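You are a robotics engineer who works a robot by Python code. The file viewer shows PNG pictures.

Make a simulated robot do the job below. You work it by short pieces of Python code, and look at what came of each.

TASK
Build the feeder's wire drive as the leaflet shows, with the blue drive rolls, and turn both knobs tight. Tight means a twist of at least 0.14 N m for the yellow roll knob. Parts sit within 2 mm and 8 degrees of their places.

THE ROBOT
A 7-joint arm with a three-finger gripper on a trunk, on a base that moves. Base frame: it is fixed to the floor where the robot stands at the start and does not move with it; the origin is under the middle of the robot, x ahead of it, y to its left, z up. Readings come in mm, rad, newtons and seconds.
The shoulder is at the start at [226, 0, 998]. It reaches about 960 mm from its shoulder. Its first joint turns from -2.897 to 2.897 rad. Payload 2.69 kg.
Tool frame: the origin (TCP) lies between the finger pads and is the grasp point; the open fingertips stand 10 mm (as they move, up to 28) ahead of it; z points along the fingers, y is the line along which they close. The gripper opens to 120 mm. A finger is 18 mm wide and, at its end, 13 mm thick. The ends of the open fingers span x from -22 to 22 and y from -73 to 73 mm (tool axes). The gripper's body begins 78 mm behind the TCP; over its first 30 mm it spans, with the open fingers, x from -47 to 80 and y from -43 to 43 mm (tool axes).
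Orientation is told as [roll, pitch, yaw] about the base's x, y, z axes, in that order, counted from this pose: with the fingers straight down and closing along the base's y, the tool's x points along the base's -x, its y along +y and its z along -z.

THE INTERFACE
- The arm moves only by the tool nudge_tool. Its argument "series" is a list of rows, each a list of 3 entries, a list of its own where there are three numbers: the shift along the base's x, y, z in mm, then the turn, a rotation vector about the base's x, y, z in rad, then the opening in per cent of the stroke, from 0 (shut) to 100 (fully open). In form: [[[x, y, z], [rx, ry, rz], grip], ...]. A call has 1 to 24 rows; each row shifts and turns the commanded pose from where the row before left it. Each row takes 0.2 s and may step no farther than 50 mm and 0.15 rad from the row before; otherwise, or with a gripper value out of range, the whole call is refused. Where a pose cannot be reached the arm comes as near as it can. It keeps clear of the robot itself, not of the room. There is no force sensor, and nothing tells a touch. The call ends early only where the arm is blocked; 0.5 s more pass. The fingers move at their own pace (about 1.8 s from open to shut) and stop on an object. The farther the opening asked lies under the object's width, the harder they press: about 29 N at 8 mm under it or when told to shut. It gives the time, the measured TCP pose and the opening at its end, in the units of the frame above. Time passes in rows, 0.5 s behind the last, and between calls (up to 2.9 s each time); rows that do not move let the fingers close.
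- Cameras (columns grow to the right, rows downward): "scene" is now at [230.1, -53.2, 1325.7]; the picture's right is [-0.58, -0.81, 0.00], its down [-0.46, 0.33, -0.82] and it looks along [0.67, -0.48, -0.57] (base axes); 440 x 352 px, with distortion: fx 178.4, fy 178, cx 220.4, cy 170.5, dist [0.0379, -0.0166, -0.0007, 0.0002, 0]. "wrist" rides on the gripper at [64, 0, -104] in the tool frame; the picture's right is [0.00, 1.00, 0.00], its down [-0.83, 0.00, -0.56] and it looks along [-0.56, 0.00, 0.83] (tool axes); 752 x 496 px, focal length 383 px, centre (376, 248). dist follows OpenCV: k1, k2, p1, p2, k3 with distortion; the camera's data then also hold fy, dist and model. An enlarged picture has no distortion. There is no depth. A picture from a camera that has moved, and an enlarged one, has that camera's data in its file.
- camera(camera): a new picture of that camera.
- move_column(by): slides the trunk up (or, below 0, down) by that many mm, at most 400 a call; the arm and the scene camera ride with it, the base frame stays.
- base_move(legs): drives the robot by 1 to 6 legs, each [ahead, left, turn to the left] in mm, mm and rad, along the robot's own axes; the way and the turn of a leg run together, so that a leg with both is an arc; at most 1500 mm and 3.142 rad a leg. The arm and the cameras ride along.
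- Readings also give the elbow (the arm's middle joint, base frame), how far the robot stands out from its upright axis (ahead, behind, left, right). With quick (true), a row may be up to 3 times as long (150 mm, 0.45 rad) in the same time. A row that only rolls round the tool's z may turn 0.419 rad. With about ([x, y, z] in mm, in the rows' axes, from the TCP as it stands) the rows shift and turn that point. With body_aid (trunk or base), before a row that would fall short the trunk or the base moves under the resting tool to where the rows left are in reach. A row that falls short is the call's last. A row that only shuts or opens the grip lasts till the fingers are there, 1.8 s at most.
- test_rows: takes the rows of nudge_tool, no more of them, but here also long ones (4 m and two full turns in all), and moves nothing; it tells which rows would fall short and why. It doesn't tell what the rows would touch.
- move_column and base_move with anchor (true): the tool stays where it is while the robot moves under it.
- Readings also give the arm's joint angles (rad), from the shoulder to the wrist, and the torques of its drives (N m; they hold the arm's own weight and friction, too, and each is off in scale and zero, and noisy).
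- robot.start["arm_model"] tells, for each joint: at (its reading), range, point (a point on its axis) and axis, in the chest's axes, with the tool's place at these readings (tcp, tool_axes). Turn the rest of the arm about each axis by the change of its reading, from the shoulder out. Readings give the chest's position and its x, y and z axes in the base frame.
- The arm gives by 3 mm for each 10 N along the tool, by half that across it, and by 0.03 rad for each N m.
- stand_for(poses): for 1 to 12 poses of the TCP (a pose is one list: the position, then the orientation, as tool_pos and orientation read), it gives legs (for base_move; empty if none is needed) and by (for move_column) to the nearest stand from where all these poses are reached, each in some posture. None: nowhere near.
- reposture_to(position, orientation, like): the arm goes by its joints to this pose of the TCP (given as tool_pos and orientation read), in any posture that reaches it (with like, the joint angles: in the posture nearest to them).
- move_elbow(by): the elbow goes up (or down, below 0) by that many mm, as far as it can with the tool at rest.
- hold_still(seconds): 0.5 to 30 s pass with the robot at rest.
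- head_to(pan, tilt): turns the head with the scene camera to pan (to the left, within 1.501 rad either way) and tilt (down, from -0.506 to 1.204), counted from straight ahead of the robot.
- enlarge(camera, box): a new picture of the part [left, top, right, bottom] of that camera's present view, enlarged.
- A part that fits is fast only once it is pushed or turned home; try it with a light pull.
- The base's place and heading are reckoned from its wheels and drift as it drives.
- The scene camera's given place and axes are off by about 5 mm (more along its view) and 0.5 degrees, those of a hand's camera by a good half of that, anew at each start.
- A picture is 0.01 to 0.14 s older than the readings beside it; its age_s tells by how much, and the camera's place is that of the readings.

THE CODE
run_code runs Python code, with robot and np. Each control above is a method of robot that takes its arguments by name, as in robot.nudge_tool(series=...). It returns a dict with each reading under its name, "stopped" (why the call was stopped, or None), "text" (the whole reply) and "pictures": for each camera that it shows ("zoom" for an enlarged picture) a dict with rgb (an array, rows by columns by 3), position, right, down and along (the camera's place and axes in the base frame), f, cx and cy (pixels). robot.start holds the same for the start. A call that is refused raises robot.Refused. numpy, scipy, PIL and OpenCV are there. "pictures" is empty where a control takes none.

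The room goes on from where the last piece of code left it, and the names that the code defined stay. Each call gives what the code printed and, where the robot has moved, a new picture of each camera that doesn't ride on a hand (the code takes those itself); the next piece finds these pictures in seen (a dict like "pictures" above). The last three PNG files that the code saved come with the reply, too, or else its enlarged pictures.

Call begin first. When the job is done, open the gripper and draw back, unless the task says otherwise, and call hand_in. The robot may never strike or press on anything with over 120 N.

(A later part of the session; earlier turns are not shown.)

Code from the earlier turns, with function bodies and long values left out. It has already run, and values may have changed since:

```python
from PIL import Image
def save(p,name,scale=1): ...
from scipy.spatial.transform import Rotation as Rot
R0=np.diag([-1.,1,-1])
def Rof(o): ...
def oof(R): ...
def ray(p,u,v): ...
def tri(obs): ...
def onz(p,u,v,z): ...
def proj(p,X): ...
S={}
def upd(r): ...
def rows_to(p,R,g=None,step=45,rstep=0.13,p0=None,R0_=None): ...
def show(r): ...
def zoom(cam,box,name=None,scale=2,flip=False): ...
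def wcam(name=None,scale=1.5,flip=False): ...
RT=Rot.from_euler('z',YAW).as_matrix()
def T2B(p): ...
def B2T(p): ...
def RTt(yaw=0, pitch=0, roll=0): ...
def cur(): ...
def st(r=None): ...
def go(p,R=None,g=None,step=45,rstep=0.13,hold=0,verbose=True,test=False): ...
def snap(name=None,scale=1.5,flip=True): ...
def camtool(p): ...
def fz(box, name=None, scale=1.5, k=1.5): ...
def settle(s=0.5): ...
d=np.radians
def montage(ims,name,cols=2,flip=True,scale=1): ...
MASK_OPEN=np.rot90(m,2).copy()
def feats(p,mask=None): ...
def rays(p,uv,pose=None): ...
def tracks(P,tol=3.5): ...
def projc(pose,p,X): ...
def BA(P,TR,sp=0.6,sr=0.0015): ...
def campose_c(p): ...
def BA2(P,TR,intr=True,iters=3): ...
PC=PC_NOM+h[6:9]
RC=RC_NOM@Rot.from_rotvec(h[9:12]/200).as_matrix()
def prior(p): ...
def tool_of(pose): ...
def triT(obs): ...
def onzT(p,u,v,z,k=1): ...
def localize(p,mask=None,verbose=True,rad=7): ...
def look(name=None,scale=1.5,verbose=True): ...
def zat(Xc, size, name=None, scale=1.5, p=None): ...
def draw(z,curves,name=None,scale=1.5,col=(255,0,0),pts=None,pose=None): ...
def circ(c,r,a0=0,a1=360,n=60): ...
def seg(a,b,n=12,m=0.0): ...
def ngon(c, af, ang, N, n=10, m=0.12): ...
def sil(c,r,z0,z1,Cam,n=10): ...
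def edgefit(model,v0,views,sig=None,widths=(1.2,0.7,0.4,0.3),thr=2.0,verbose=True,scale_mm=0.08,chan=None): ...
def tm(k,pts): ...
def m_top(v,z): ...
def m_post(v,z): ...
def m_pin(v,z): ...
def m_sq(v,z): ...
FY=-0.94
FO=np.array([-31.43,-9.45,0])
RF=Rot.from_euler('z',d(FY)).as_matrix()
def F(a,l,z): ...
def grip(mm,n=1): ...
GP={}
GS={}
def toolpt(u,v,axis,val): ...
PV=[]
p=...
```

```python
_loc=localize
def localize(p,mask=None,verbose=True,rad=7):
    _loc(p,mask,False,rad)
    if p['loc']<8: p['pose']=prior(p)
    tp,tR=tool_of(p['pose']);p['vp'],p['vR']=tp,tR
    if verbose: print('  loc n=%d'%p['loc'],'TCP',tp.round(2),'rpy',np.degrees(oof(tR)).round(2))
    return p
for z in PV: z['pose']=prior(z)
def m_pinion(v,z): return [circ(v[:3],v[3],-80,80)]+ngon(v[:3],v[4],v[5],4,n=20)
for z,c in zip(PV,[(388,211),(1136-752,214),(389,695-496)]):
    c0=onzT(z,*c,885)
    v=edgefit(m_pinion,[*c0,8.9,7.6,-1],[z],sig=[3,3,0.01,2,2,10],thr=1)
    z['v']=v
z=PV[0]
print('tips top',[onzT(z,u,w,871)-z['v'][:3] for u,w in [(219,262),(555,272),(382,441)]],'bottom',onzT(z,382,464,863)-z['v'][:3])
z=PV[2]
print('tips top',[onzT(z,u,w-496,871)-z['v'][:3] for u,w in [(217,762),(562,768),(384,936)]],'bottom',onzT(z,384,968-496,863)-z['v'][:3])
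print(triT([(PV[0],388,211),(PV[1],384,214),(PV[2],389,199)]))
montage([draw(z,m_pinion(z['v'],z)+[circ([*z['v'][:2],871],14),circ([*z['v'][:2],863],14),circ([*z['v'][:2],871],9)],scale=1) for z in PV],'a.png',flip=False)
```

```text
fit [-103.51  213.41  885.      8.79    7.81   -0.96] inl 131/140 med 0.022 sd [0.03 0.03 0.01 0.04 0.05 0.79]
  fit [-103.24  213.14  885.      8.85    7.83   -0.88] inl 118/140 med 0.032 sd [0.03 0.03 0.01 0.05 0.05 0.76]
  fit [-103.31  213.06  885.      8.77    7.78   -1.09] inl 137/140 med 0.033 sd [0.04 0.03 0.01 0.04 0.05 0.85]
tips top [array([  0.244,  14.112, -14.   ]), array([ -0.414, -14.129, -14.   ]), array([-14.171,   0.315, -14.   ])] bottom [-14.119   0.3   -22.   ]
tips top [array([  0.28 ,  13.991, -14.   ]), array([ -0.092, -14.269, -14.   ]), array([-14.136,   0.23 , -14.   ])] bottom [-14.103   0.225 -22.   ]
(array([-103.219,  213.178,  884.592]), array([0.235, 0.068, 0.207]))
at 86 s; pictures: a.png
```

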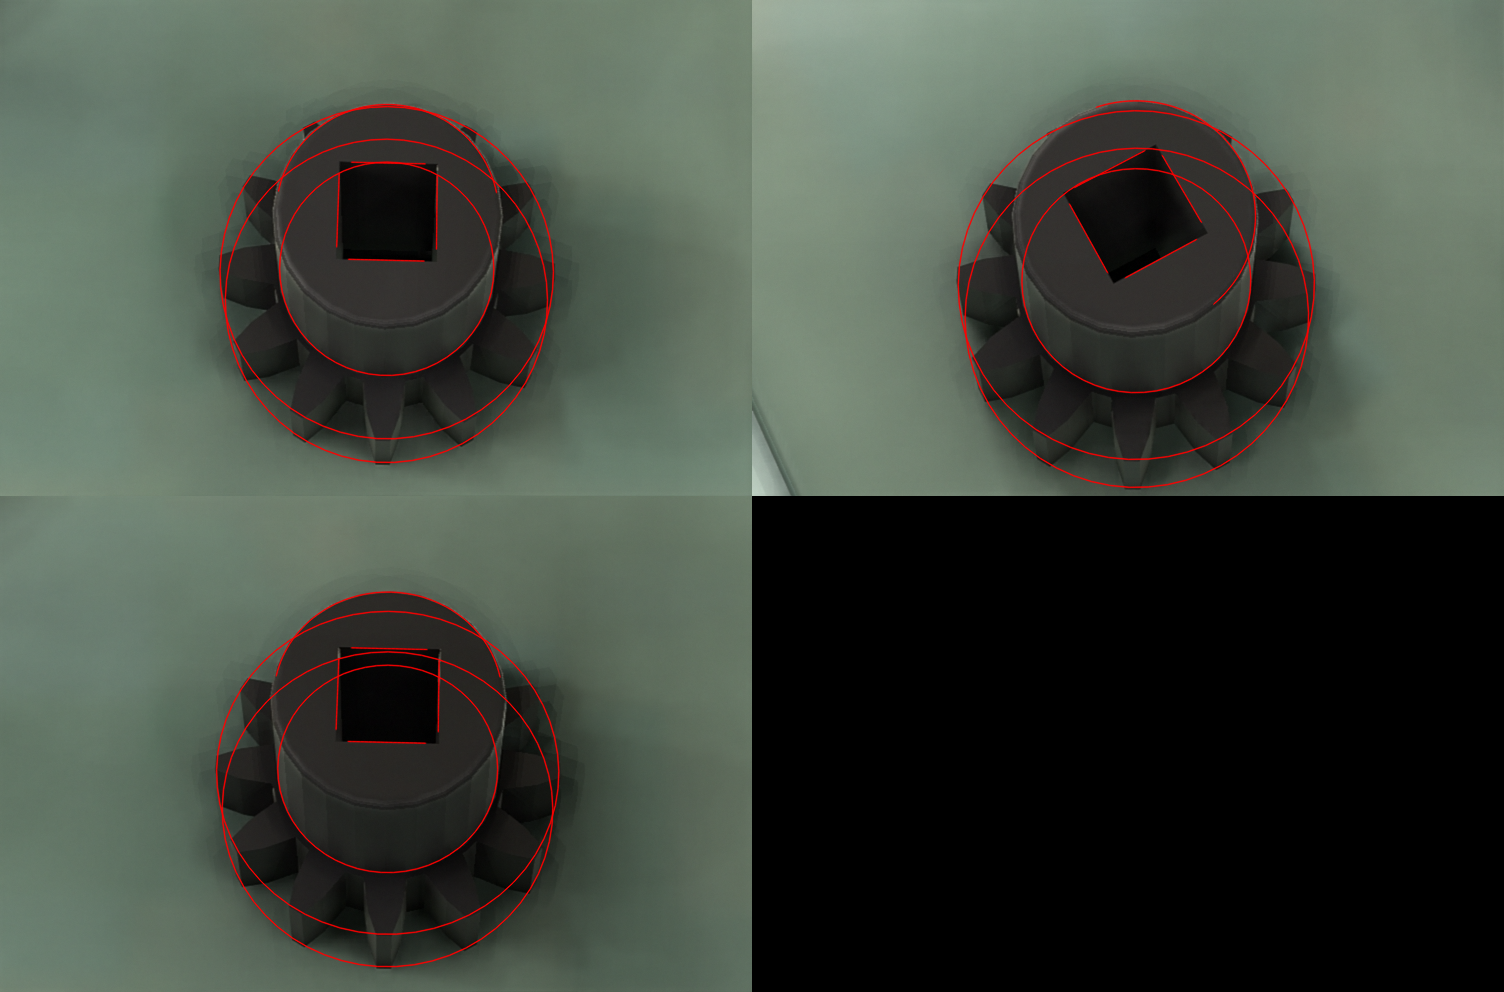

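```python
S['cp'],S['cR']=S['last']['vp'].copy(),S['last']['vR'].copy()
def send(rows,**kw):
    r=None
    for i in range(0,len(rows),24):
        part=rows[i:i+24]
        r=upd(robot.nudge_tool(series=part,**kw))
        for a,b,g in part:
            S['cp']=S['cp']+RT.T@np.array(a); S['cR']=Rot.from_rotvec(RT.T@np.array(b)).as_matrix()@S['cR']
        if r['stopped'] or 'short' in r['text']: print('!!',r['text']); raise RuntimeError('stopped')
    return r
def mv(p=None,R=None,step=40,rstep=0.13,hold=0,wait=True,verbose=False,mm=None):
    p=S['cp'] if p is None else np.array(p,float); R=S['cR'] if R is None else R
    if mm is not None: S['g']=float(np.clip(mm/1.2,0,100))
    rows=rows_to(T2B(p),RT@R,None,step,rstep,T2B(S['cp']),RT@S['cR'])+[[[0,0,0],[0,0,0],S['g']]]*hold
    r=send(rows)
    if wait: settle()
    if verbose: stc()
    return r
def rel(dp=(0,0,0),yaw=0,**kw):
    return mv(S['cp']+np.array(dp,float),Rot.from_euler('z',d(yaw)).as_matrix()@S['cR'],**kw)
def stc():
    p,R=cur();r=S['r']
    print('t=%.1f cmd'%r['time'],S['cp'].round(2),np.degrees(oof(S['cR'])).round(2),'read-cmd',(p-S['cp']).round(1),np.degrees(Rot.from_matrix(R@S['cR'].T).as_rotvec()).round(1),'w',r['width'],'q6,7',r['joint angles'][5:],'tq7',r['joint torques'][6])
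def look(name=None,scale=1.5,verbose=True):
    p=snap(name,scale); localize(p,MASK_OPEN if S['w']>115 else None,False); S['last']=p; p['cp'],p['cR']=S['cp'].copy(),S['cR'].copy()
    if verbose: print('  loc n=%d'%p['loc'],'TCP',p['vp'].round(2),'rpy',np.degrees(oof(p['vR'])).round(2),'| vis-cmd',(p['vp']-S['cp']).round(2),np.degrees(Rot.from_matrix(p['vR']@S['cR'].T).as_rotvec()).round(2))
    return p
PIN=np.array([-103.3,213.2,884.7])
grip(34)
mv([PIN[0],PIN[1],920],RTt(d(FY)),verbose=True);p=look()
z=zat(PIN-[0,0,8],70);v=edgefit(m_pinion,[*PIN,8.8,7.8,-1],[z],sig=[3,3,0.01,.1,.1,10],thr=1,widths=(1.5,1,0.5,0.3))
draw(z,m_pinion(v,z),'a.png',1);save(p,'b.png')
print('offset in tool',p['vR'].T@(v[:3]-p['vp']))
```

```text
Traceback (most recent call last):
  File "code25", line 2, in <module>
    S['cp'],S['cR']=S['last']['vp'].copy(),S['last']['vR'].copy()
                    ~~~~~~~~~^^^^^^
KeyError: 'vp'
at 86 s; pictures: none, as the robot has not moved
```

```python
localize(S['last'])
S['cp'],S['cR']=S['last']['vp'].copy(),S['last']['vR'].copy()
def send(rows,**kw):
    r=None
    for i in range(0,len(rows),24):
        part=rows[i:i+24]
        r=upd(robot.nudge_tool(series=part,**kw))
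        for a,b,g in part:
            S['cp']=S['cp']+RT.T@np.array(a); S['cR']=Rot.from_rotvec(RT.T@np.array(b)).as_matrix()@S['cR']
        if r['stopped'] or 'short' in r['text']: print('!!',r['text']); raise RuntimeError('stopped')
    return r
def mv(p=None,R=None,step=40,rstep=0.13,hold=0,wait=True,verbose=False,mm=None):
    p=S['cp'] if p is None else np.array(p,float); R=S['cR'] if R is None else R
    if mm is not None: S['g']=float(np.clip(mm/1.2,0,100))
    rows=rows_to(T2B(p),RT@R,None,step,rstep,T2B(S['cp']),RT@S['cR'])+[[[0,0,0],[0,0,0],S['g']]]*hold
    r=send(rows)
    if wait: settle()
    if verbose: stc()
    return r
def rel(dp=(0,0,0),yaw=0,**kw):
    return mv(S['cp']+np.array(dp,float),Rot.from_euler('z',d(yaw)).as_matrix()@S['cR'],**kw)
def stc():
    p,R=cur();r=S['r']
    print('t=%.1f cmd'%r['time'],S['cp'].round(2),np.degrees(oof(S['cR'])).round(2),'read-cmd',(p-S['cp']).round(1),np.degrees(Rot.from_matrix(R@S['cR'].T).as_rotvec()).round(1),'w',r['width'],'q6,7',r['joint angles'][5:],'tq7',r['joint torques'][6])
def look(name=None,scale=1.5,verbose=True):
    p=snap(name,scale); localize(p,MASK_OPEN if S['w']>115 else None,False); S['last']=p; p['cp'],p['cR']=S['cp'].copy(),S['cR'].copy()
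    if verbose: print('  loc n=%d'%p['loc'],'TCP',p['vp'].round(2),'rpy',np.degrees(oof(p['vR'])).round(2),'| vis-cmd',(p['vp']-S['cp']).round(2),np.degrees(Rot.from_matrix(p['vR']@S['cR'].T).as_rotvec()).round(2))
    return p
PIN=np.array([-103.3,213.2,884.7])
grip(34)
mv([PIN[0],PIN[1],920],RTt(d(FY)),verbose=True);p=look()
z=zat(PIN-[0,0,8],70);v=edgefit(m_pinion,[*PIN,8.8,7.8,-1],[z],sig=[3,3,0.01,.1,.1,10],thr=1,widths=(1.5,1,0.5,0.3))
draw(z,m_pinion(v,z),'a.png',1)
print('offset in tool',p['vR'].T@(v[:3]-p['vp']))
```

```text
loc n=0 TCP [-115.31  213.96  945.53] rpy [ 0.03 -0.13 -0.04]
t=88.6 cmd [-103.3  213.2  920. ] [-0.    0.   -0.94] read-cmd [-1.9  0.6  0.4] [0.  0.3 0.1] w 34.0 q6,7 [1.709, 2.658] tq7 0.03
  loc n=2 TCP [-105.22  214.12  920.19] rpy [-0.03  0.33 -0.77] | vis-cmd [-1.92  0.92  0.19] [-0.02  0.33  0.17]
  fit [-104.32  213.16  884.7     8.73    7.76   -1.2 ] inl 134/140 med 0.032 sd [0.03 0.03 0.01 0.04 0.05 0.87]
offset in tool [-1.113 -0.935 35.486]
at 89 s; pictures: scene, a.png
```

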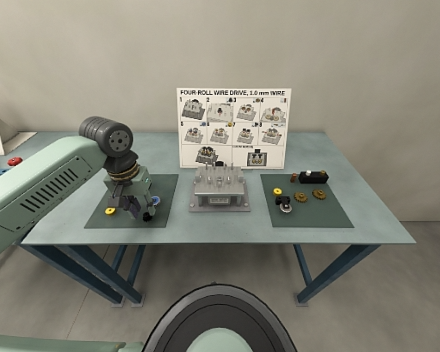

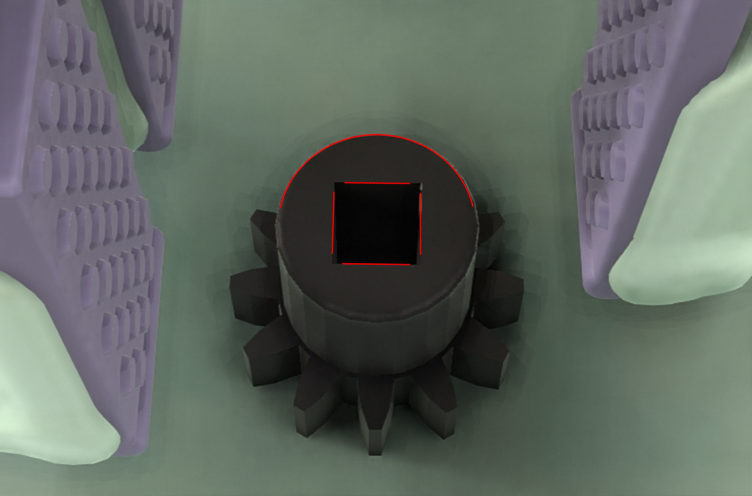

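```python
def toolview(z):
    # same picture, posed in a tool-fixed frame U (axes like T at yaw 0, origin TCP)
    q=dict(z); q['pose']=(R0@PC,R0@RC); return q
def zU(Xu,size):
    p=dict(S['last']); p['pose']=(R0@PC,R0@RC); return zat(Xu,size,p=p)
rel([1.1,-0.5,-20.3],step=10,verbose=True);p=look()
z=zU([0,0,-20],60);v=edgefit(m_pinion,[0,0,-15.3,8.8,7.8,0],[z],sig=[3,3,3,.01,.01,10],thr=1,widths=(1.5,1,0.5,0.3))
a1=draw(z,m_pinion(v,z),None,1)
grip(0);settle();stc();p=look()
z=zU([0,0,-20],60);v=edgefit(m_pinion,v,[z],sig=[3,3,3,.01,.01,10],thr=1,widths=(1.5,1,0.5,0.3))
montage([a1,draw(z,m_pinion(v,z),None,1)],'a.png',flip=False)
```

```text
t=90.1 cmd [-102.2  212.7  899.7] [-0.    0.   -0.94] read-cmd [-1.3  0.4 -0.4] [0.  0.3 0.1] w 34.0 q6,7 [1.684, 2.649] tq7 0.07
  loc n=0 TCP [-103.55  212.62  899.19] rpy [ 0.06  0.28 -0.81] | vis-cmd [-1.35 -0.08 -0.51] [0.06 0.28 0.13]
  fit [  0.16   0.27 -15.03   8.8    7.8   -0.62] inl 133/140 med 0.037 sd [0.26 0.03 0.46 0.01 0.01 0.89]
t=91.5 cmd [-102.2  212.7  899.7] [-0.    0.   -0.94] read-cmd [-1.4  0.4 -0.1] [0.  0.3 0.1] w 17.3 q6,7 [1.684, 2.649] tq7 0.01
  loc n=0 TCP [-103.65  212.62  899.5 ] rpy [ 0.05  0.27 -0.81] | vis-cmd [-1.45 -0.08 -0.2 ] [0.05 0.27 0.13]
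  fit [  0.03  -0.11 -14.97   8.8    7.8    1.18] inl 124/140 med 0.044 sd [0.27 0.03 0.48 0.01 0.01 0.91]
at 92 s; pictures: scene, a.png
```

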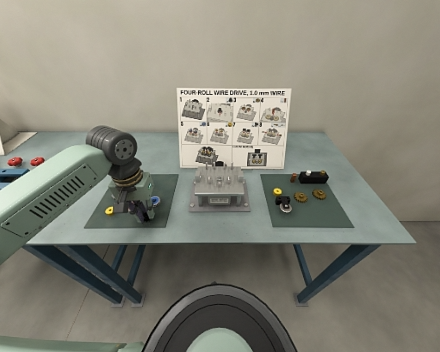

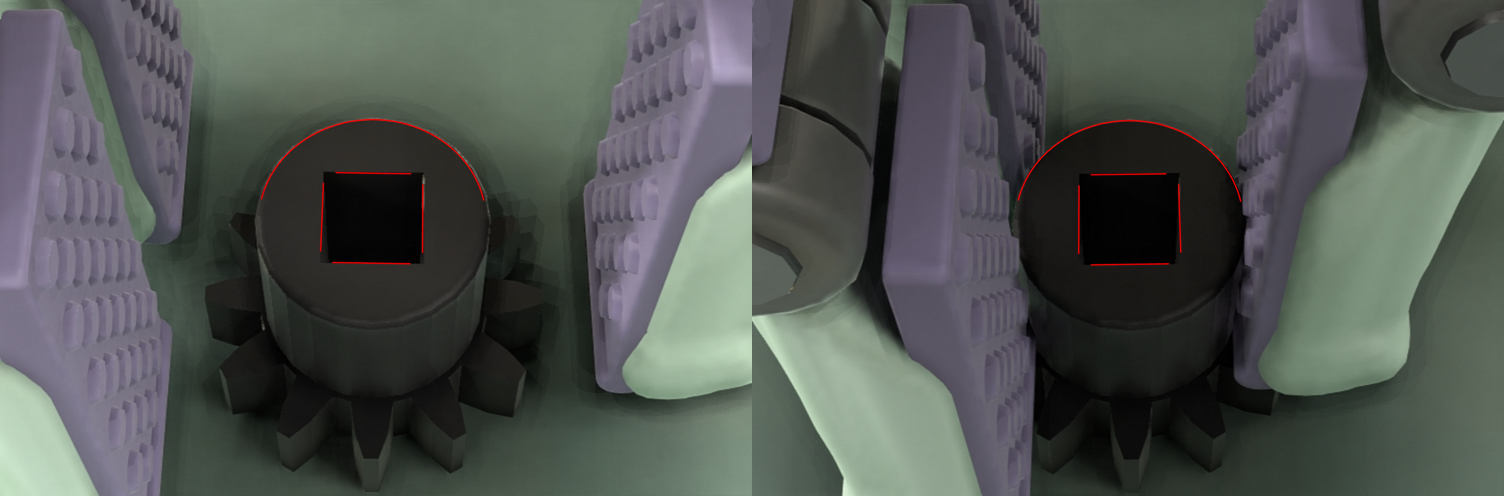

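```python
rel([0,0,30],step=15,wait=False); mv([-103,200,1030],wait=False)
SHAFT=F(-12.4,0,958.3)
mv([SHAFT[0],SHAFT[1],1030],RTt(d(FY-1.2)),wait=False); mv([SHAFT[0],SHAFT[1],1005],step=15,verbose=True)
p=look('b.png')
z=zU([0,0,-20],60);vin=edgefit(m_pinion,v,[z],sig=[3,3,.3,.01,.01,10],thr=1)
draw(z,m_pinion(vin,z),'a.png',1)
for i in range(3):
    rel([0,0,0]);look()
for dp in [(0.5,0,0),(0,0.5,0),(-1,0,0),(0,-1,0),(0.5,0.5,0)]:
    rel(dp);look()
```

```text
t=96.6 cmd [ -43.83   -9.25 1005.  ] [-0.    0.   -2.14] read-cmd [ 1.8 -0.4  0.2] [-0.  -0.1  0. ] w 0.0 q6,7 [1.681, 2.157] tq7 0.04
  loc n=48 TCP [ -41.96   -9.61 1004.74] rpy [-0.01  0.05 -2.08] | vis-cmd [ 1.87 -0.36 -0.26] [-0.    0.05  0.06]
  fit [ -0.09   0.15 -14.98   8.8    7.8    6.96] inl 28/140 med 0.107 sd [0.17 0.06 0.29 0.01 0.01 1.71]
  loc n=48 TCP [ -41.99   -9.66 1004.81] rpy [-0.01  0.06 -2.09] | vis-cmd [ 1.84 -0.42 -0.19] [-0.01  0.06  0.05]
  loc n=46 TCP [ -42.     -9.64 1004.82] rpy [-0.01  0.06 -2.09] | vis-cmd [ 1.83 -0.4  -0.18] [-0.01  0.06  0.05]
  loc n=47 TCP [ -42.     -9.64 1004.79] rpy [-0.01  0.06 -2.08] | vis-cmd [ 1.83 -0.39 -0.21] [-0.01  0.06  0.06]
  loc n=44 TCP [ -42.     -9.65 1004.83] rpy [-0.01  0.06 -2.09] | vis-cmd [ 1.33 -0.4  -0.17] [-0.    0.06  0.05]
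  loc n=40 TCP [ -41.99   -9.66 1004.84] rpy [-0.01  0.06 -2.09] | vis-cmd [ 1.34 -0.91 -0.16] [-0.01  0.06  0.05]
  loc n=48 TCP [ -42.93   -8.45 1004.76] rpy [-0.05  0.07 -2.12] | vis-cmd [ 1.4   0.29 -0.24] [-0.04  0.07  0.02]
  loc n=48 TCP [ -42.89   -9.51 1004.73] rpy [-0.04  0.06 -2.12] | vis-cmd [ 1.44  0.24 -0.27] [-0.03  0.06  0.02]
  loc n=49 TCP [ -42.89   -9.49 1004.73] rpy [-0.04  0.06 -2.12] | vis-cmd [ 0.93 -0.25 -0.27] [-0.03  0.06  0.02]
at 103 s; pictures: scene, b.png, a.png
```

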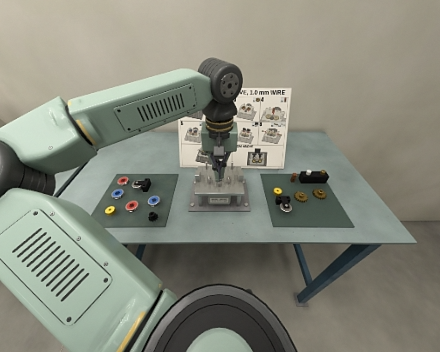

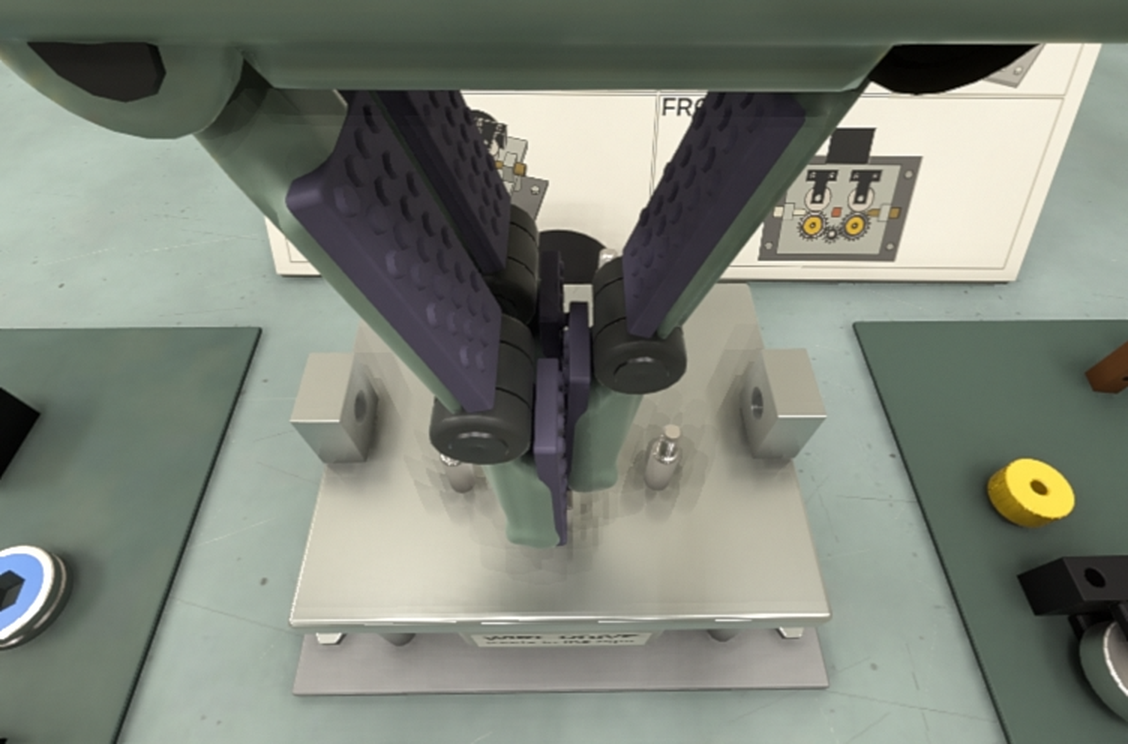

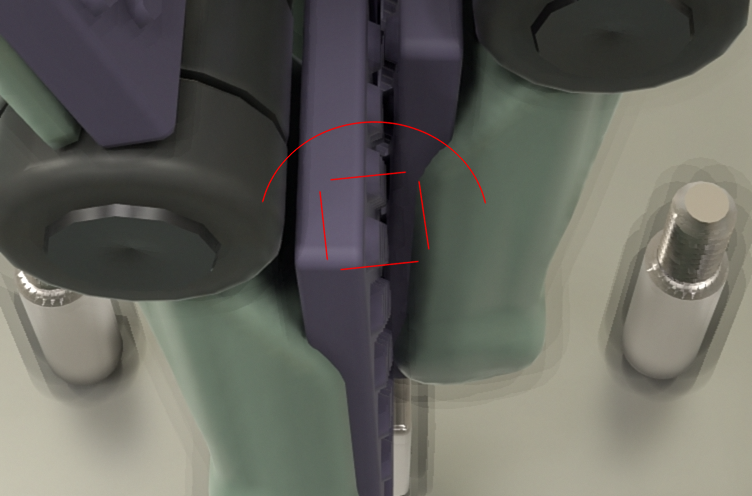

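```python
zs=zoom('scene',[125,190,185,238],'a.png',2)
grip(60)
mv([-60,20,1030],wait=False);mv([-103,200,1000],RTt(d(FY)),wait=False);mv([-110,205,960],verbose=True)
p=look('b.png')
```

```text
t=108.0 cmd [-110.  205.  960.] [ 0.    0.   -0.94] read-cmd [-1.3  0.1 -2.6] [-0.2  0.  -0.1] w 60.2 q6,7 [1.763, 2.641] tq7 0.02
  loc n=2 TCP [-110.6   204.81  957.74] rpy [-0.23  0.05 -0.98] | vis-cmd [-0.6  -0.19 -2.26] [-0.22  0.05 -0.04]
at 108 s; pictures: scene, a.png, b.png
```

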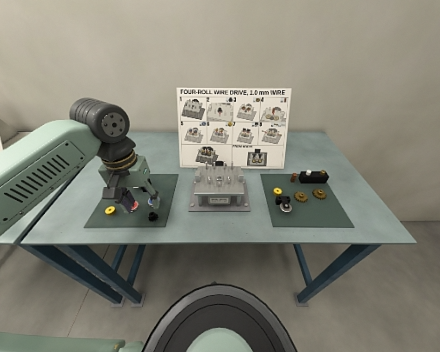

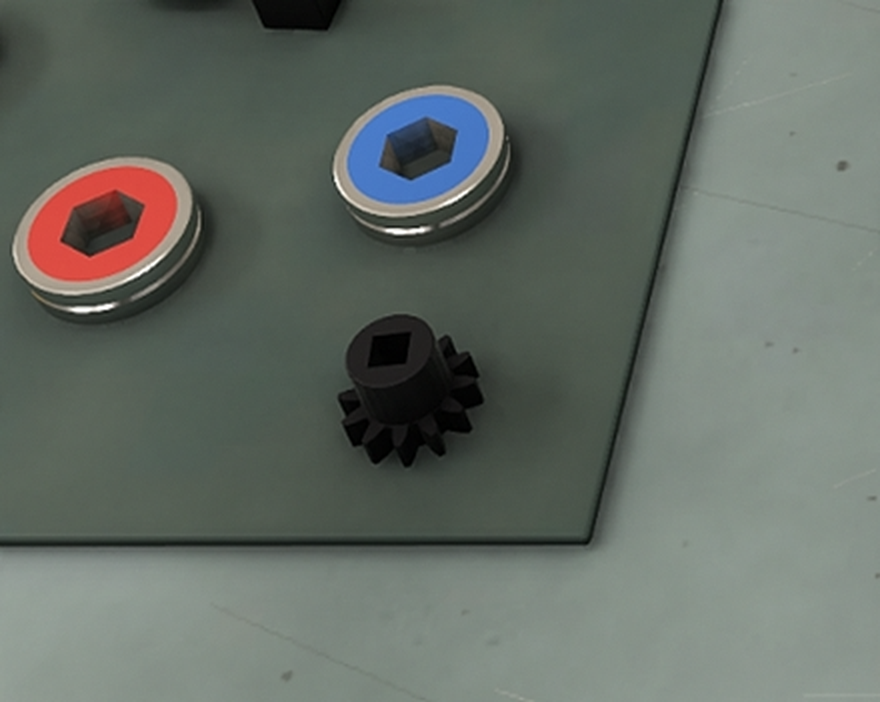

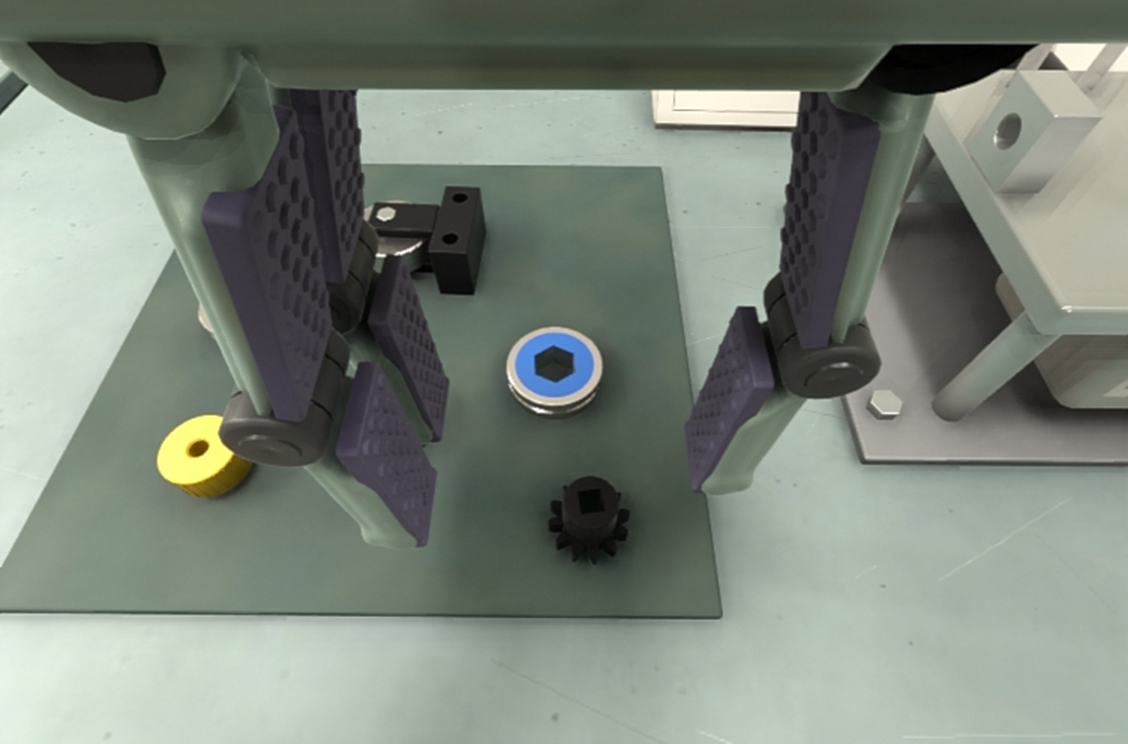

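```python
mv([-100,190,1030],wait=False);mv([-44,-9,1030],wait=False);mv([-44,-9,1010],step=10)
p0=look()
def test(dps,f=None):
    global p0
    for dp in dps:
        (f or rel)(dp);p=look(verbose=False)
        print(np.array(dp,float),'moved',(p['vp']-p0['vp']).round(2),'vis-cmd',(p['vp']-S['cp']).round(2),'read-vis',(cur()[0]-p['vp']).round(2),np.degrees(oof(p['vR'])).round(2),p['loc']);p0=p
test([(0.3,0,0)]*5+[(-0.3,0,0)]*5+[(0,1,0)]*3+[(0,-1,0)]*3+[(0,0,-2)]*3+[(0,0,2)]*3+[(3,0,0),(-3,0,0),(0,3,0),(0,-3,0)])
```

```text
loc n=76 TCP [ -43.28   -8.39 1009.13] rpy [-0.18  0.04 -0.96] | vis-cmd [ 0.72  0.61 -0.87] [-0.18  0.04 -0.02]
[0.3 0.  0. ] moved [ 0.75 -0.24  0.12] vis-cmd [ 1.18  0.37 -0.75] read-vis [-0.21 -0.62  0.05] [-0.13  0.06 -0.91] 74
[0.3 0.  0. ] moved [ 0.1  -0.01 -0.06] vis-cmd [ 0.98  0.35 -0.82] read-vis [-0.31 -0.61  0.12] [-0.14  0.03 -0.9 ] 62
[0.3 0.  0. ] moved [ 0.13  0.03 -0.04] vis-cmd [ 0.8   0.38 -0.86] read-vis [-0.43 -0.64  0.16] [-0.14  0.04 -0.91] 62
[0.3 0.  0. ] moved [ 0.04 -0.83  0.07] vis-cmd [ 0.54 -0.45 -0.79] read-vis [-0.05 -0.28 -0.31] [-0.17  0.06 -0.95] 67
[0.3 0.  0. ] moved [ 0.01  0.01 -0.02] vis-cmd [ 0.25 -0.44 -0.81] read-vis [-0.06 -0.29 -0.29] [-0.17  0.06 -0.94] 69
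[-0.3  0.   0. ] moved [-0.01  0.01 -0.01] vis-cmd [ 0.54 -0.43 -0.82] read-vis [-0.05 -0.3  -0.28] [-0.18  0.06 -0.95] 67
[-0.3  0.   0. ] moved [ 0.03 -0.02 -0.01] vis-cmd [ 0.87 -0.45 -0.83] read-vis [-0.08 -0.28 -0.27] [-0.18  0.06 -0.94] 67
[-0.3  0.   0. ] moved [-1.07  0.03 -0.02] vis-cmd [ 0.1  -0.42 -0.85] read-vis [-1.13 -0.43 -0.75] [-0.18  0.06 -0.95] 69
[-0.3  0.   0. ] moved [-0.    0.    0.04] vis-cmd [ 0.4  -0.42 -0.81] read-vis [-1.13 -0.43 -0.79] [-0.17  0.06 -0.95] 63
[-0.3  0.   0. ] moved [0.16 1.08 0.08] vis-cmd [ 0.86  0.65 -0.74] read-vis [-0.32  0.08  0.14] [-0.18  0.09 -0.97] 69
[0. 1. 0.] moved [-0.09  0.78  0.01] vis-cmd [ 0.76  0.43 -0.72] read-vis [ 0.28 -0.37 -0.08] [-0.13  0.09 -0.93] 68
[0. 1. 0.] moved [-0.01 -0.03 -0.  ] vis-cmd [ 0.76 -0.6  -0.72] read-vis [ 0.2  -0.38 -0.08] [-0.12  0.09 -0.93] 64
[0. 1. 0.] moved [ 0.04  1.26 -0.12] vis-cmd [ 0.8  -0.34 -0.84] read-vis [-0.24  0.36  0.34] [-0.19  0.07 -0.97] 66
[ 0. -1.  0.] moved [-0.05 -1.17  0.04] vis-cmd [ 0.75 -0.51 -0.8 ] read-vis [-0.26 -0.13 -0.9 ] [-0.14  0.07 -0.94] 61
[ 0. -1.  0.] moved [-0.05 -0.92  1.04] vis-cmd [ 0.7  -0.43  0.24] read-vis [0.53 0.57 0.16] [-0.15  0.06 -0.96] 58
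[ 0. -1.  0.] moved [ 0.   -0.96 -1.02] vis-cmd [ 0.7  -0.39 -0.79] read-vis [-0.42  0.69 -1.01] [-0.16  0.07 -0.96] 68
[ 0.  0. -2.] moved [-0.25 -0.01 -2.34] vis-cmd [ 0.45 -0.4  -1.13] read-vis [ 0.47 -0.32 -0.47] [-0.21 -0.05 -0.92] 72
[ 0.  0. -2.] moved [ 0.26  0.24 -1.7 ] vis-cmd [ 0.71 -0.16 -0.83] read-vis [0.86 1.   0.43] [-0.22  0.06 -0.98] 77
[ 0.  0. -2.] moved [-0.04 -0.07 -2.04] vis-cmd [ 0.68 -0.23 -0.87] read-vis [0.29 0.17 0.07] [-0.2   0.04 -0.96] 61
[0. 0. 2.] moved [-0.09 -0.09  1.94] vis-cmd [ 0.59 -0.31 -0.93] read-vis [ 0.38  0.26 -0.87] [-0.18  0.01 -0.95] 76
[0. 0. 2.] moved [0.13 0.07 2.07] vis-cmd [ 0.72 -0.25 -0.86] read-vis [-0.13 -0.72 -0.64] [-0.19  0.05 -0.96] 67
[0. 0. 2.] moved [-0.13 -0.14  2.4 ] vis-cmd [ 0.59 -0.39 -0.47] read-vis [-1.06  0.16  0.77] [-0.15  0.04 -0.94] 71
[3. 0. 0.] moved [ 3.44  1.1  -0.04] vis-cmd [ 1.03  0.72 -0.5 ] read-vis [-0.56 -0.27  1.6 ] [-0.18  0.03 -0.96] 68
[-3.  0.  0.] moved [-2.92 -0.96  0.03] vis-cmd [ 1.12 -0.24 -0.47] read-vis [ 0.07  0.71 -0.93] [-0.19  0.06 -0.98] 74
[0. 3. 0.] moved [ 0.1   3.63 -0.03] vis-cmd [ 1.21  0.39 -0.5 ] read-vis [ 0.36 -0.48  0.7 ] [-0.2   0.05 -0.97] 69
[ 0. -3.  0.] moved [-0.17 -2.86 -0.31] vis-cmd [ 1.04  0.53 -0.8 ] read-vis [-0.73 -0.31 -1.1 ] [-0.18  0.04 -0.96] 65
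at 137 s; pictures: scene
```

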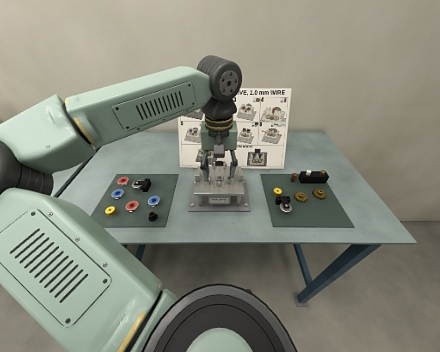

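```python
mv([-60,0,1030],wait=False);mv([-100,197,1010],wait=False,mm=36);mv([-100,197,940],step=25);p=look()
z=zat([-100,197,877],60,'a.png',1)
```

```text
loc n=0 TCP [-99.18 196.87 939.9 ] rpy [-0.18  0.02 -0.93] | vis-cmd [ 0.82 -0.13 -0.1 ] [-0.18  0.03  0.01]
at 141 s; pictures: scene, a.png
```

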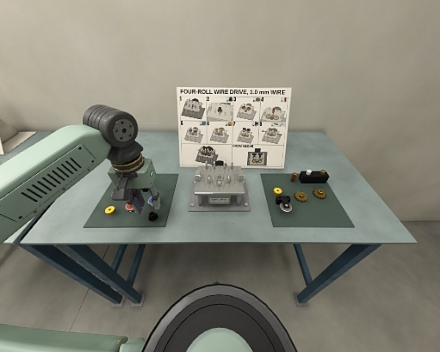

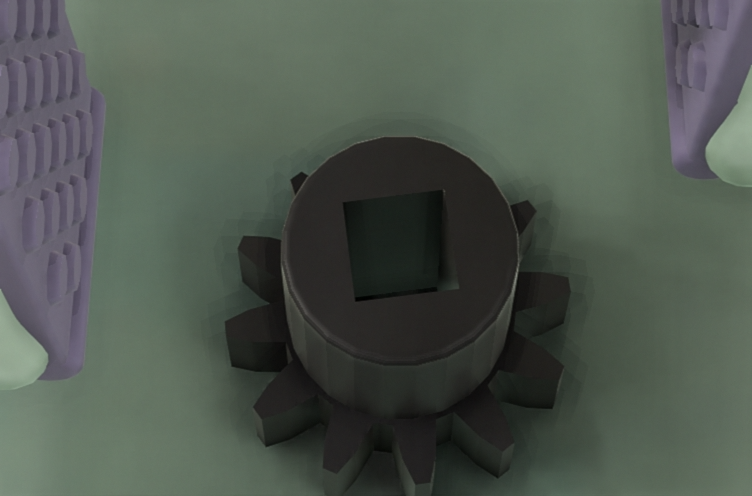

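```python
c0=onzT(z,401,245,884.7)
v=edgefit(m_pinion,[*c0,8.8,7.8,7],[z],sig=[3,3,.3,.01,.01,10],thr=1)
PIN=v[:3].copy();off=p['vp']-S['cp']
mv([PIN[0]-off[0],PIN[1]-off[1],915],RTt(d(v[5])),step=15,wait=False);mv([PIN[0]-off[0],PIN[1]-off[1],900],step=8,verbose=True)
def inhand(model,v,sig,c=(0,0,-20),size=60,**kw):
    look(verbose=False);z=zU(c,size);v=edgefit(model,v,[z],sig=sig,**{'thr':1,'widths':(1.5,1,0.5,0.3),**kw});S['z']=z
    return v,draw(z,model(v,z),None,1)
sg=[3,3,1,.01,.01,10]
v,i1=inhand(m_pinion,[0,0,-15.3,8.8,7.8,0],sg)
grip(14);print(S['w']);settle();stc();v,i2=inhand(m_pinion,v,sg)
grip(10);print(S['w']);settle();stc();settle(2);stc();v,i3=inhand(m_pinion,v,sg)
rel([0,0,3],step=1.5,verbose=True);v,i4=inhand(m_pinion,v,sg)
montage([i1,i2,i3,i4],'a.png',flip=False)
```

```text
fit [-102.61  195.19  884.81    8.8     7.8     6.98] inl 122/140 med 0.032 sd [0.11 0.03 0.27 0.01 0.01 0.83]
t=142.7 cmd [-103.44  195.33  900.  ] [0.   0.   6.98] read-cmd [ 1.7 -1.9 -0.2] [-0.2 -0.1  0.1] w 36.1 q6,7 [1.66, 2.464] tq7 0.03
  fit [ -0.66   0.76 -15.51   8.8    7.8   -0.06] inl 130/140 med 0.039 sd [0.23 0.03 0.42 0.01 0.01 0.93]
17.6
t=144.3 cmd [-103.44  195.33  900.  ] [0.   0.   6.98] read-cmd [ 1.5 -1.8 -0.1] [-0.2 -0.1  0.1] w 17.6 q6,7 [1.66, 2.466] tq7 0.06
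  fit [ -0.48  -0.33 -15.62   8.8    7.8    0.1 ] inl 119/140 med 0.057 sd [0.24 0.04 0.44 0.01 0.01 0.93]
17.6
t=145.4 cmd [-103.44  195.33  900.  ] [0.   0.   6.98] read-cmd [ 1.5 -1.8 -0.2] [-0.2 -0.1  0.1] w 17.6 q6,7 [1.66, 2.466] tq7 0.01
t=147.4 cmd [-103.44  195.33  900.  ] [0.   0.   6.98] read-cmd [ 1.5 -1.8 -0.2] [-0.2 -0.1  0.1] w 17.6 q6,7 [1.66, 2.466] tq7 0.05
  fit [ -0.52  -0.35 -15.61   8.8    7.8    1.11] inl 113/140 med 0.061 sd [0.25 0.04 0.46 0.01 0.01 1.11]
t=148.6 cmd [-103.44  195.33  903.  ] [0.   0.   6.98] read-cmd [ 1.7 -0.1 -0.7] [-0.2 -0.1  0.1] w 17.6 q6,7 [1.663, 2.468] tq7 0.02
  fit [ -0.61  -0.32 -15.42   8.8    7.8    0.59] inl 112/140 med 0.053 sd [0.25 0.04 0.45 0.01 0.01 1.03]
at 149 s; pictures: scene, a.png
```

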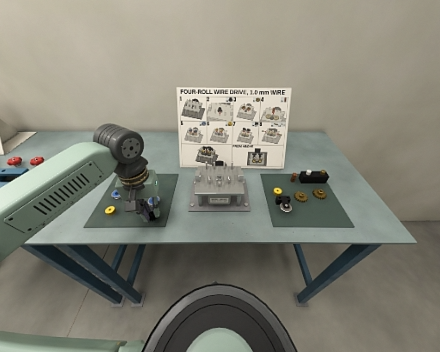

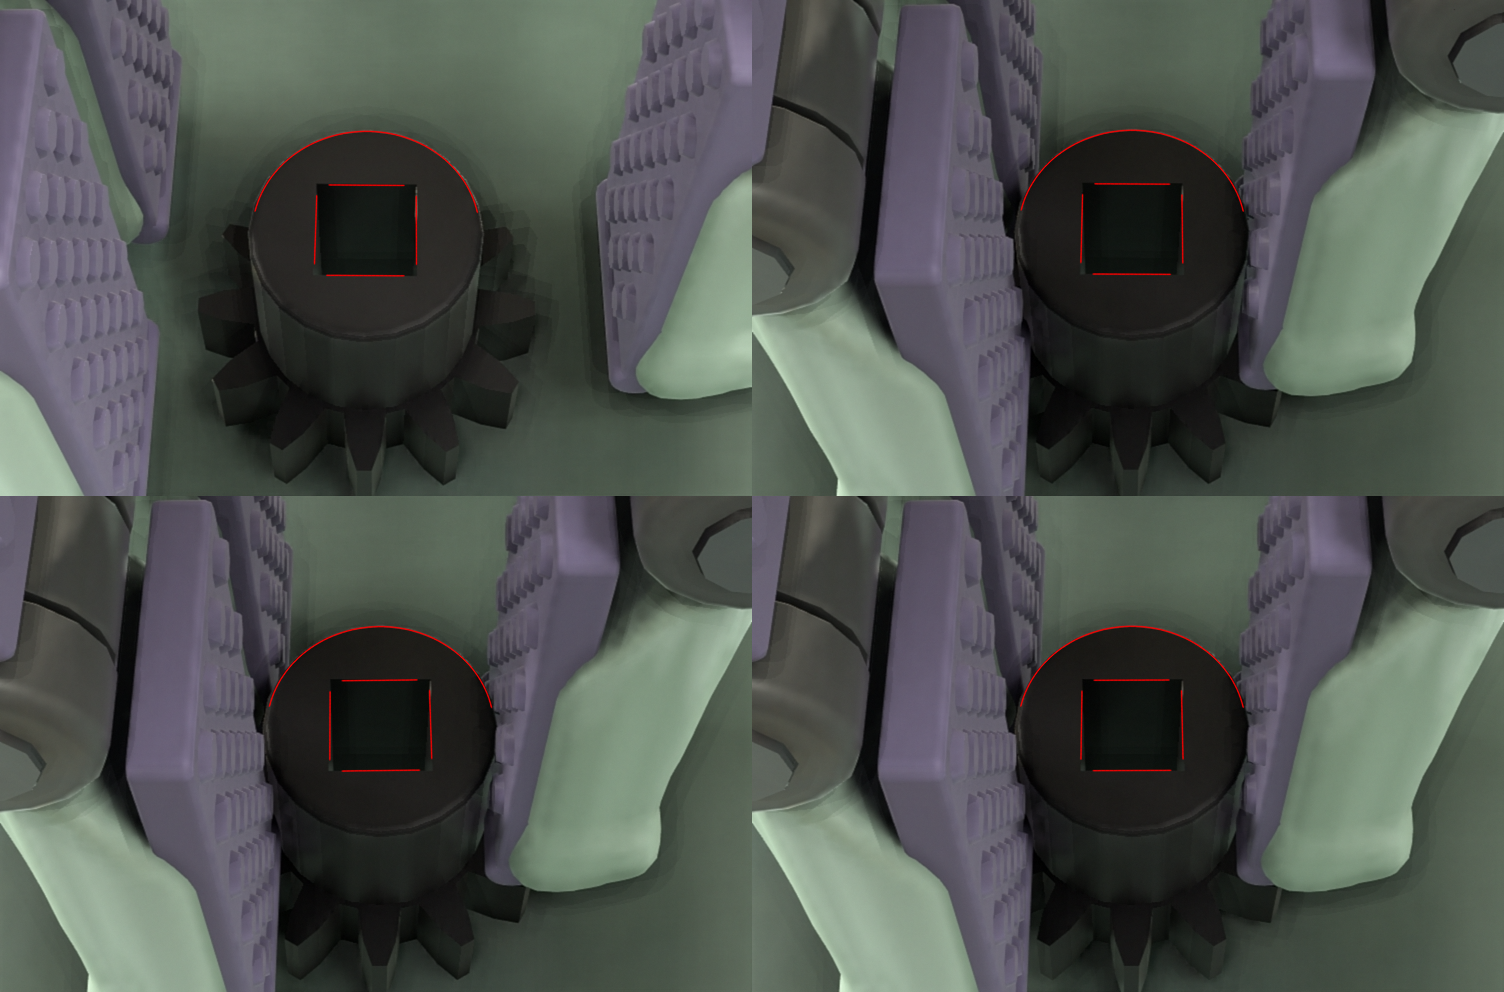

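```python
rel([0,0,5],step=2,verbose=True);v,i1=inhand(m_pinion,v,sg)
settle(4);stc();v,i2=inhand(m_pinion,v,sg)
rel([0,8,0],step=4,wait=False);rel([0,-8,0],step=4,verbose=True);v,i3=inhand(m_pinion,v,sg)
rel([0,0,10],step=10,wait=False);rel([0,0,-10],step=10,verbose=True);v,i4=inhand(m_pinion,v,sg)
montage([i1,i2,i3,i4],'a.png',flip=False)
```

```text
t=150.0 cmd [-103.44  195.33  908.  ] [0.   0.   6.98] read-cmd [1.5 0.2 0. ] [-0.2 -0.1  0.1] w 17.6 q6,7 [1.67, 2.47] tq7 0.0
  fit [ -0.71  -0.37 -15.2    8.8    7.8    1.14] inl 124/140 med 0.048 sd [0.25 0.03 0.44 0.01 0.01 0.91]
t=154.0 cmd [-103.44  195.33  908.  ] [0.   0.   6.98] read-cmd [1.5 0.2 0. ] [-0.2 -0.1  0.1] w 17.6 q6,7 [1.67, 2.47] tq7 0.06
  fit [ -0.71  -0.34 -15.18   8.8    7.8    0.78] inl 118/140 med 0.043 sd [0.24 0.03 0.44 0.01 0.01 0.89]
t=156.3 cmd [-103.44  195.33  908.  ] [0.   0.   6.98] read-cmd [-0.8  1.3 -0.3] [-0.2 -0.1  0.1] w 17.6 q6,7 [1.67, 2.471] tq7 0.06
  fit [ -0.69  -0.34 -15.21   8.8    7.8    0.7 ] inl 117/140 med 0.046 sd [0.24 0.03 0.44 0.01 0.01 0.91]
t=158.0 cmd [-103.44  195.33  908.  ] [0.   0.   6.98] read-cmd [ 1.7  0.5 -1.4] [-0.2 -0.1  0.1] w 17.6 q6,7 [1.67, 2.47] tq7 0.04
  fit [ -0.7   -0.37 -15.2    8.8    7.8    0.97] inl 125/140 med 0.046 sd [0.24 0.03 0.44 0.01 0.01 0.9 ]
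at 158 s; pictures: scene, a.png
```

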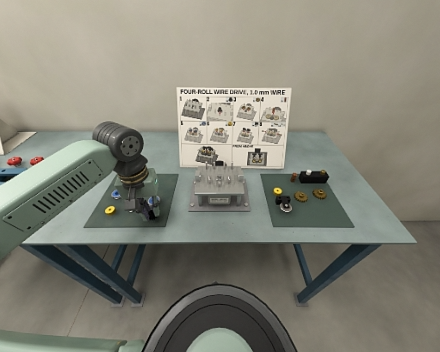

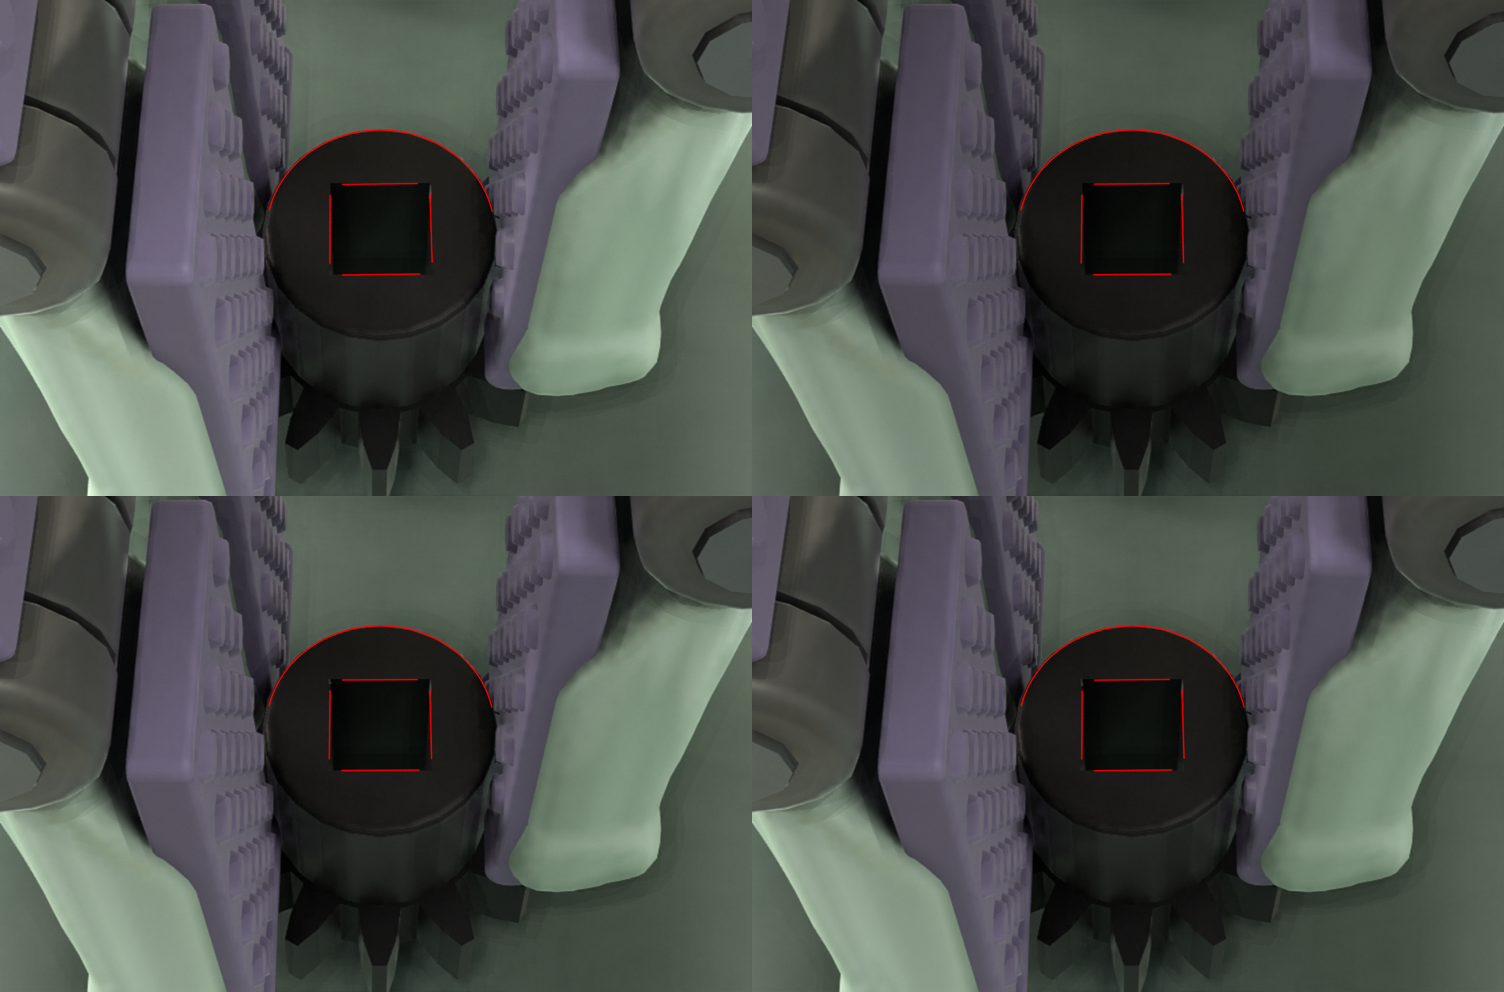

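```python
def carry(pts,R=None,step=15,w0=None):
    w0=S['w'] if w0 is None else w0
    for q in pts:
        mv(q,R,step=step,rstep=0.08,wait=False)
        if abs(S['w']-w0)>1.5: stc(); raise RuntimeError('width changed')
    settle()
c=S['cp'].copy()
carry([[c[0],c[1],950],[c[0],c[1],1000],[-90,170,1025]]);stc()
carry([[SHAFT[0],60,1025],[SHAFT[0],SHAFT[1],1020],[SHAFT[0],SHAFT[1],1003]],RTt(d(FY-0.7)));stc()
v,i1=inhand(m_pinion,v,[3,3,.01,.01,.01,10]);p=look('b.png');Image.fromarray(i1).save('a.png')
```

```text
t=161.6 cmd [ -90.  170. 1025.] [0.   0.   6.98] read-cmd [ 0.6  1.6 -0.8] [-0.2 -0.1  0.1] w 17.6 q6,7 [1.801, 2.438] tq7 0.11
t=166.4 cmd [ -43.83   -9.25 1003.  ] [-0.    0.   -1.64] read-cmd [ 0.2  0.6 -0.9] [-0.1  0.1  0.1] w 17.6 q6,7 [1.686, 2.14] tq7 0.05
  fit [ -0.66  -0.37 -15.2    8.8    7.8    1.44] inl 108/140 med 0.040 sd [0.03 0.04 0.01 0.01 0.01 1.05]
  loc n=57 TCP [ -43.19   -9.11 1002.05] rpy [-0.15  0.06 -1.55] | vis-cmd [ 0.64  0.14 -0.95] [-0.15  0.07  0.09]
at 166 s; pictures: scene, b.png, a.png
```

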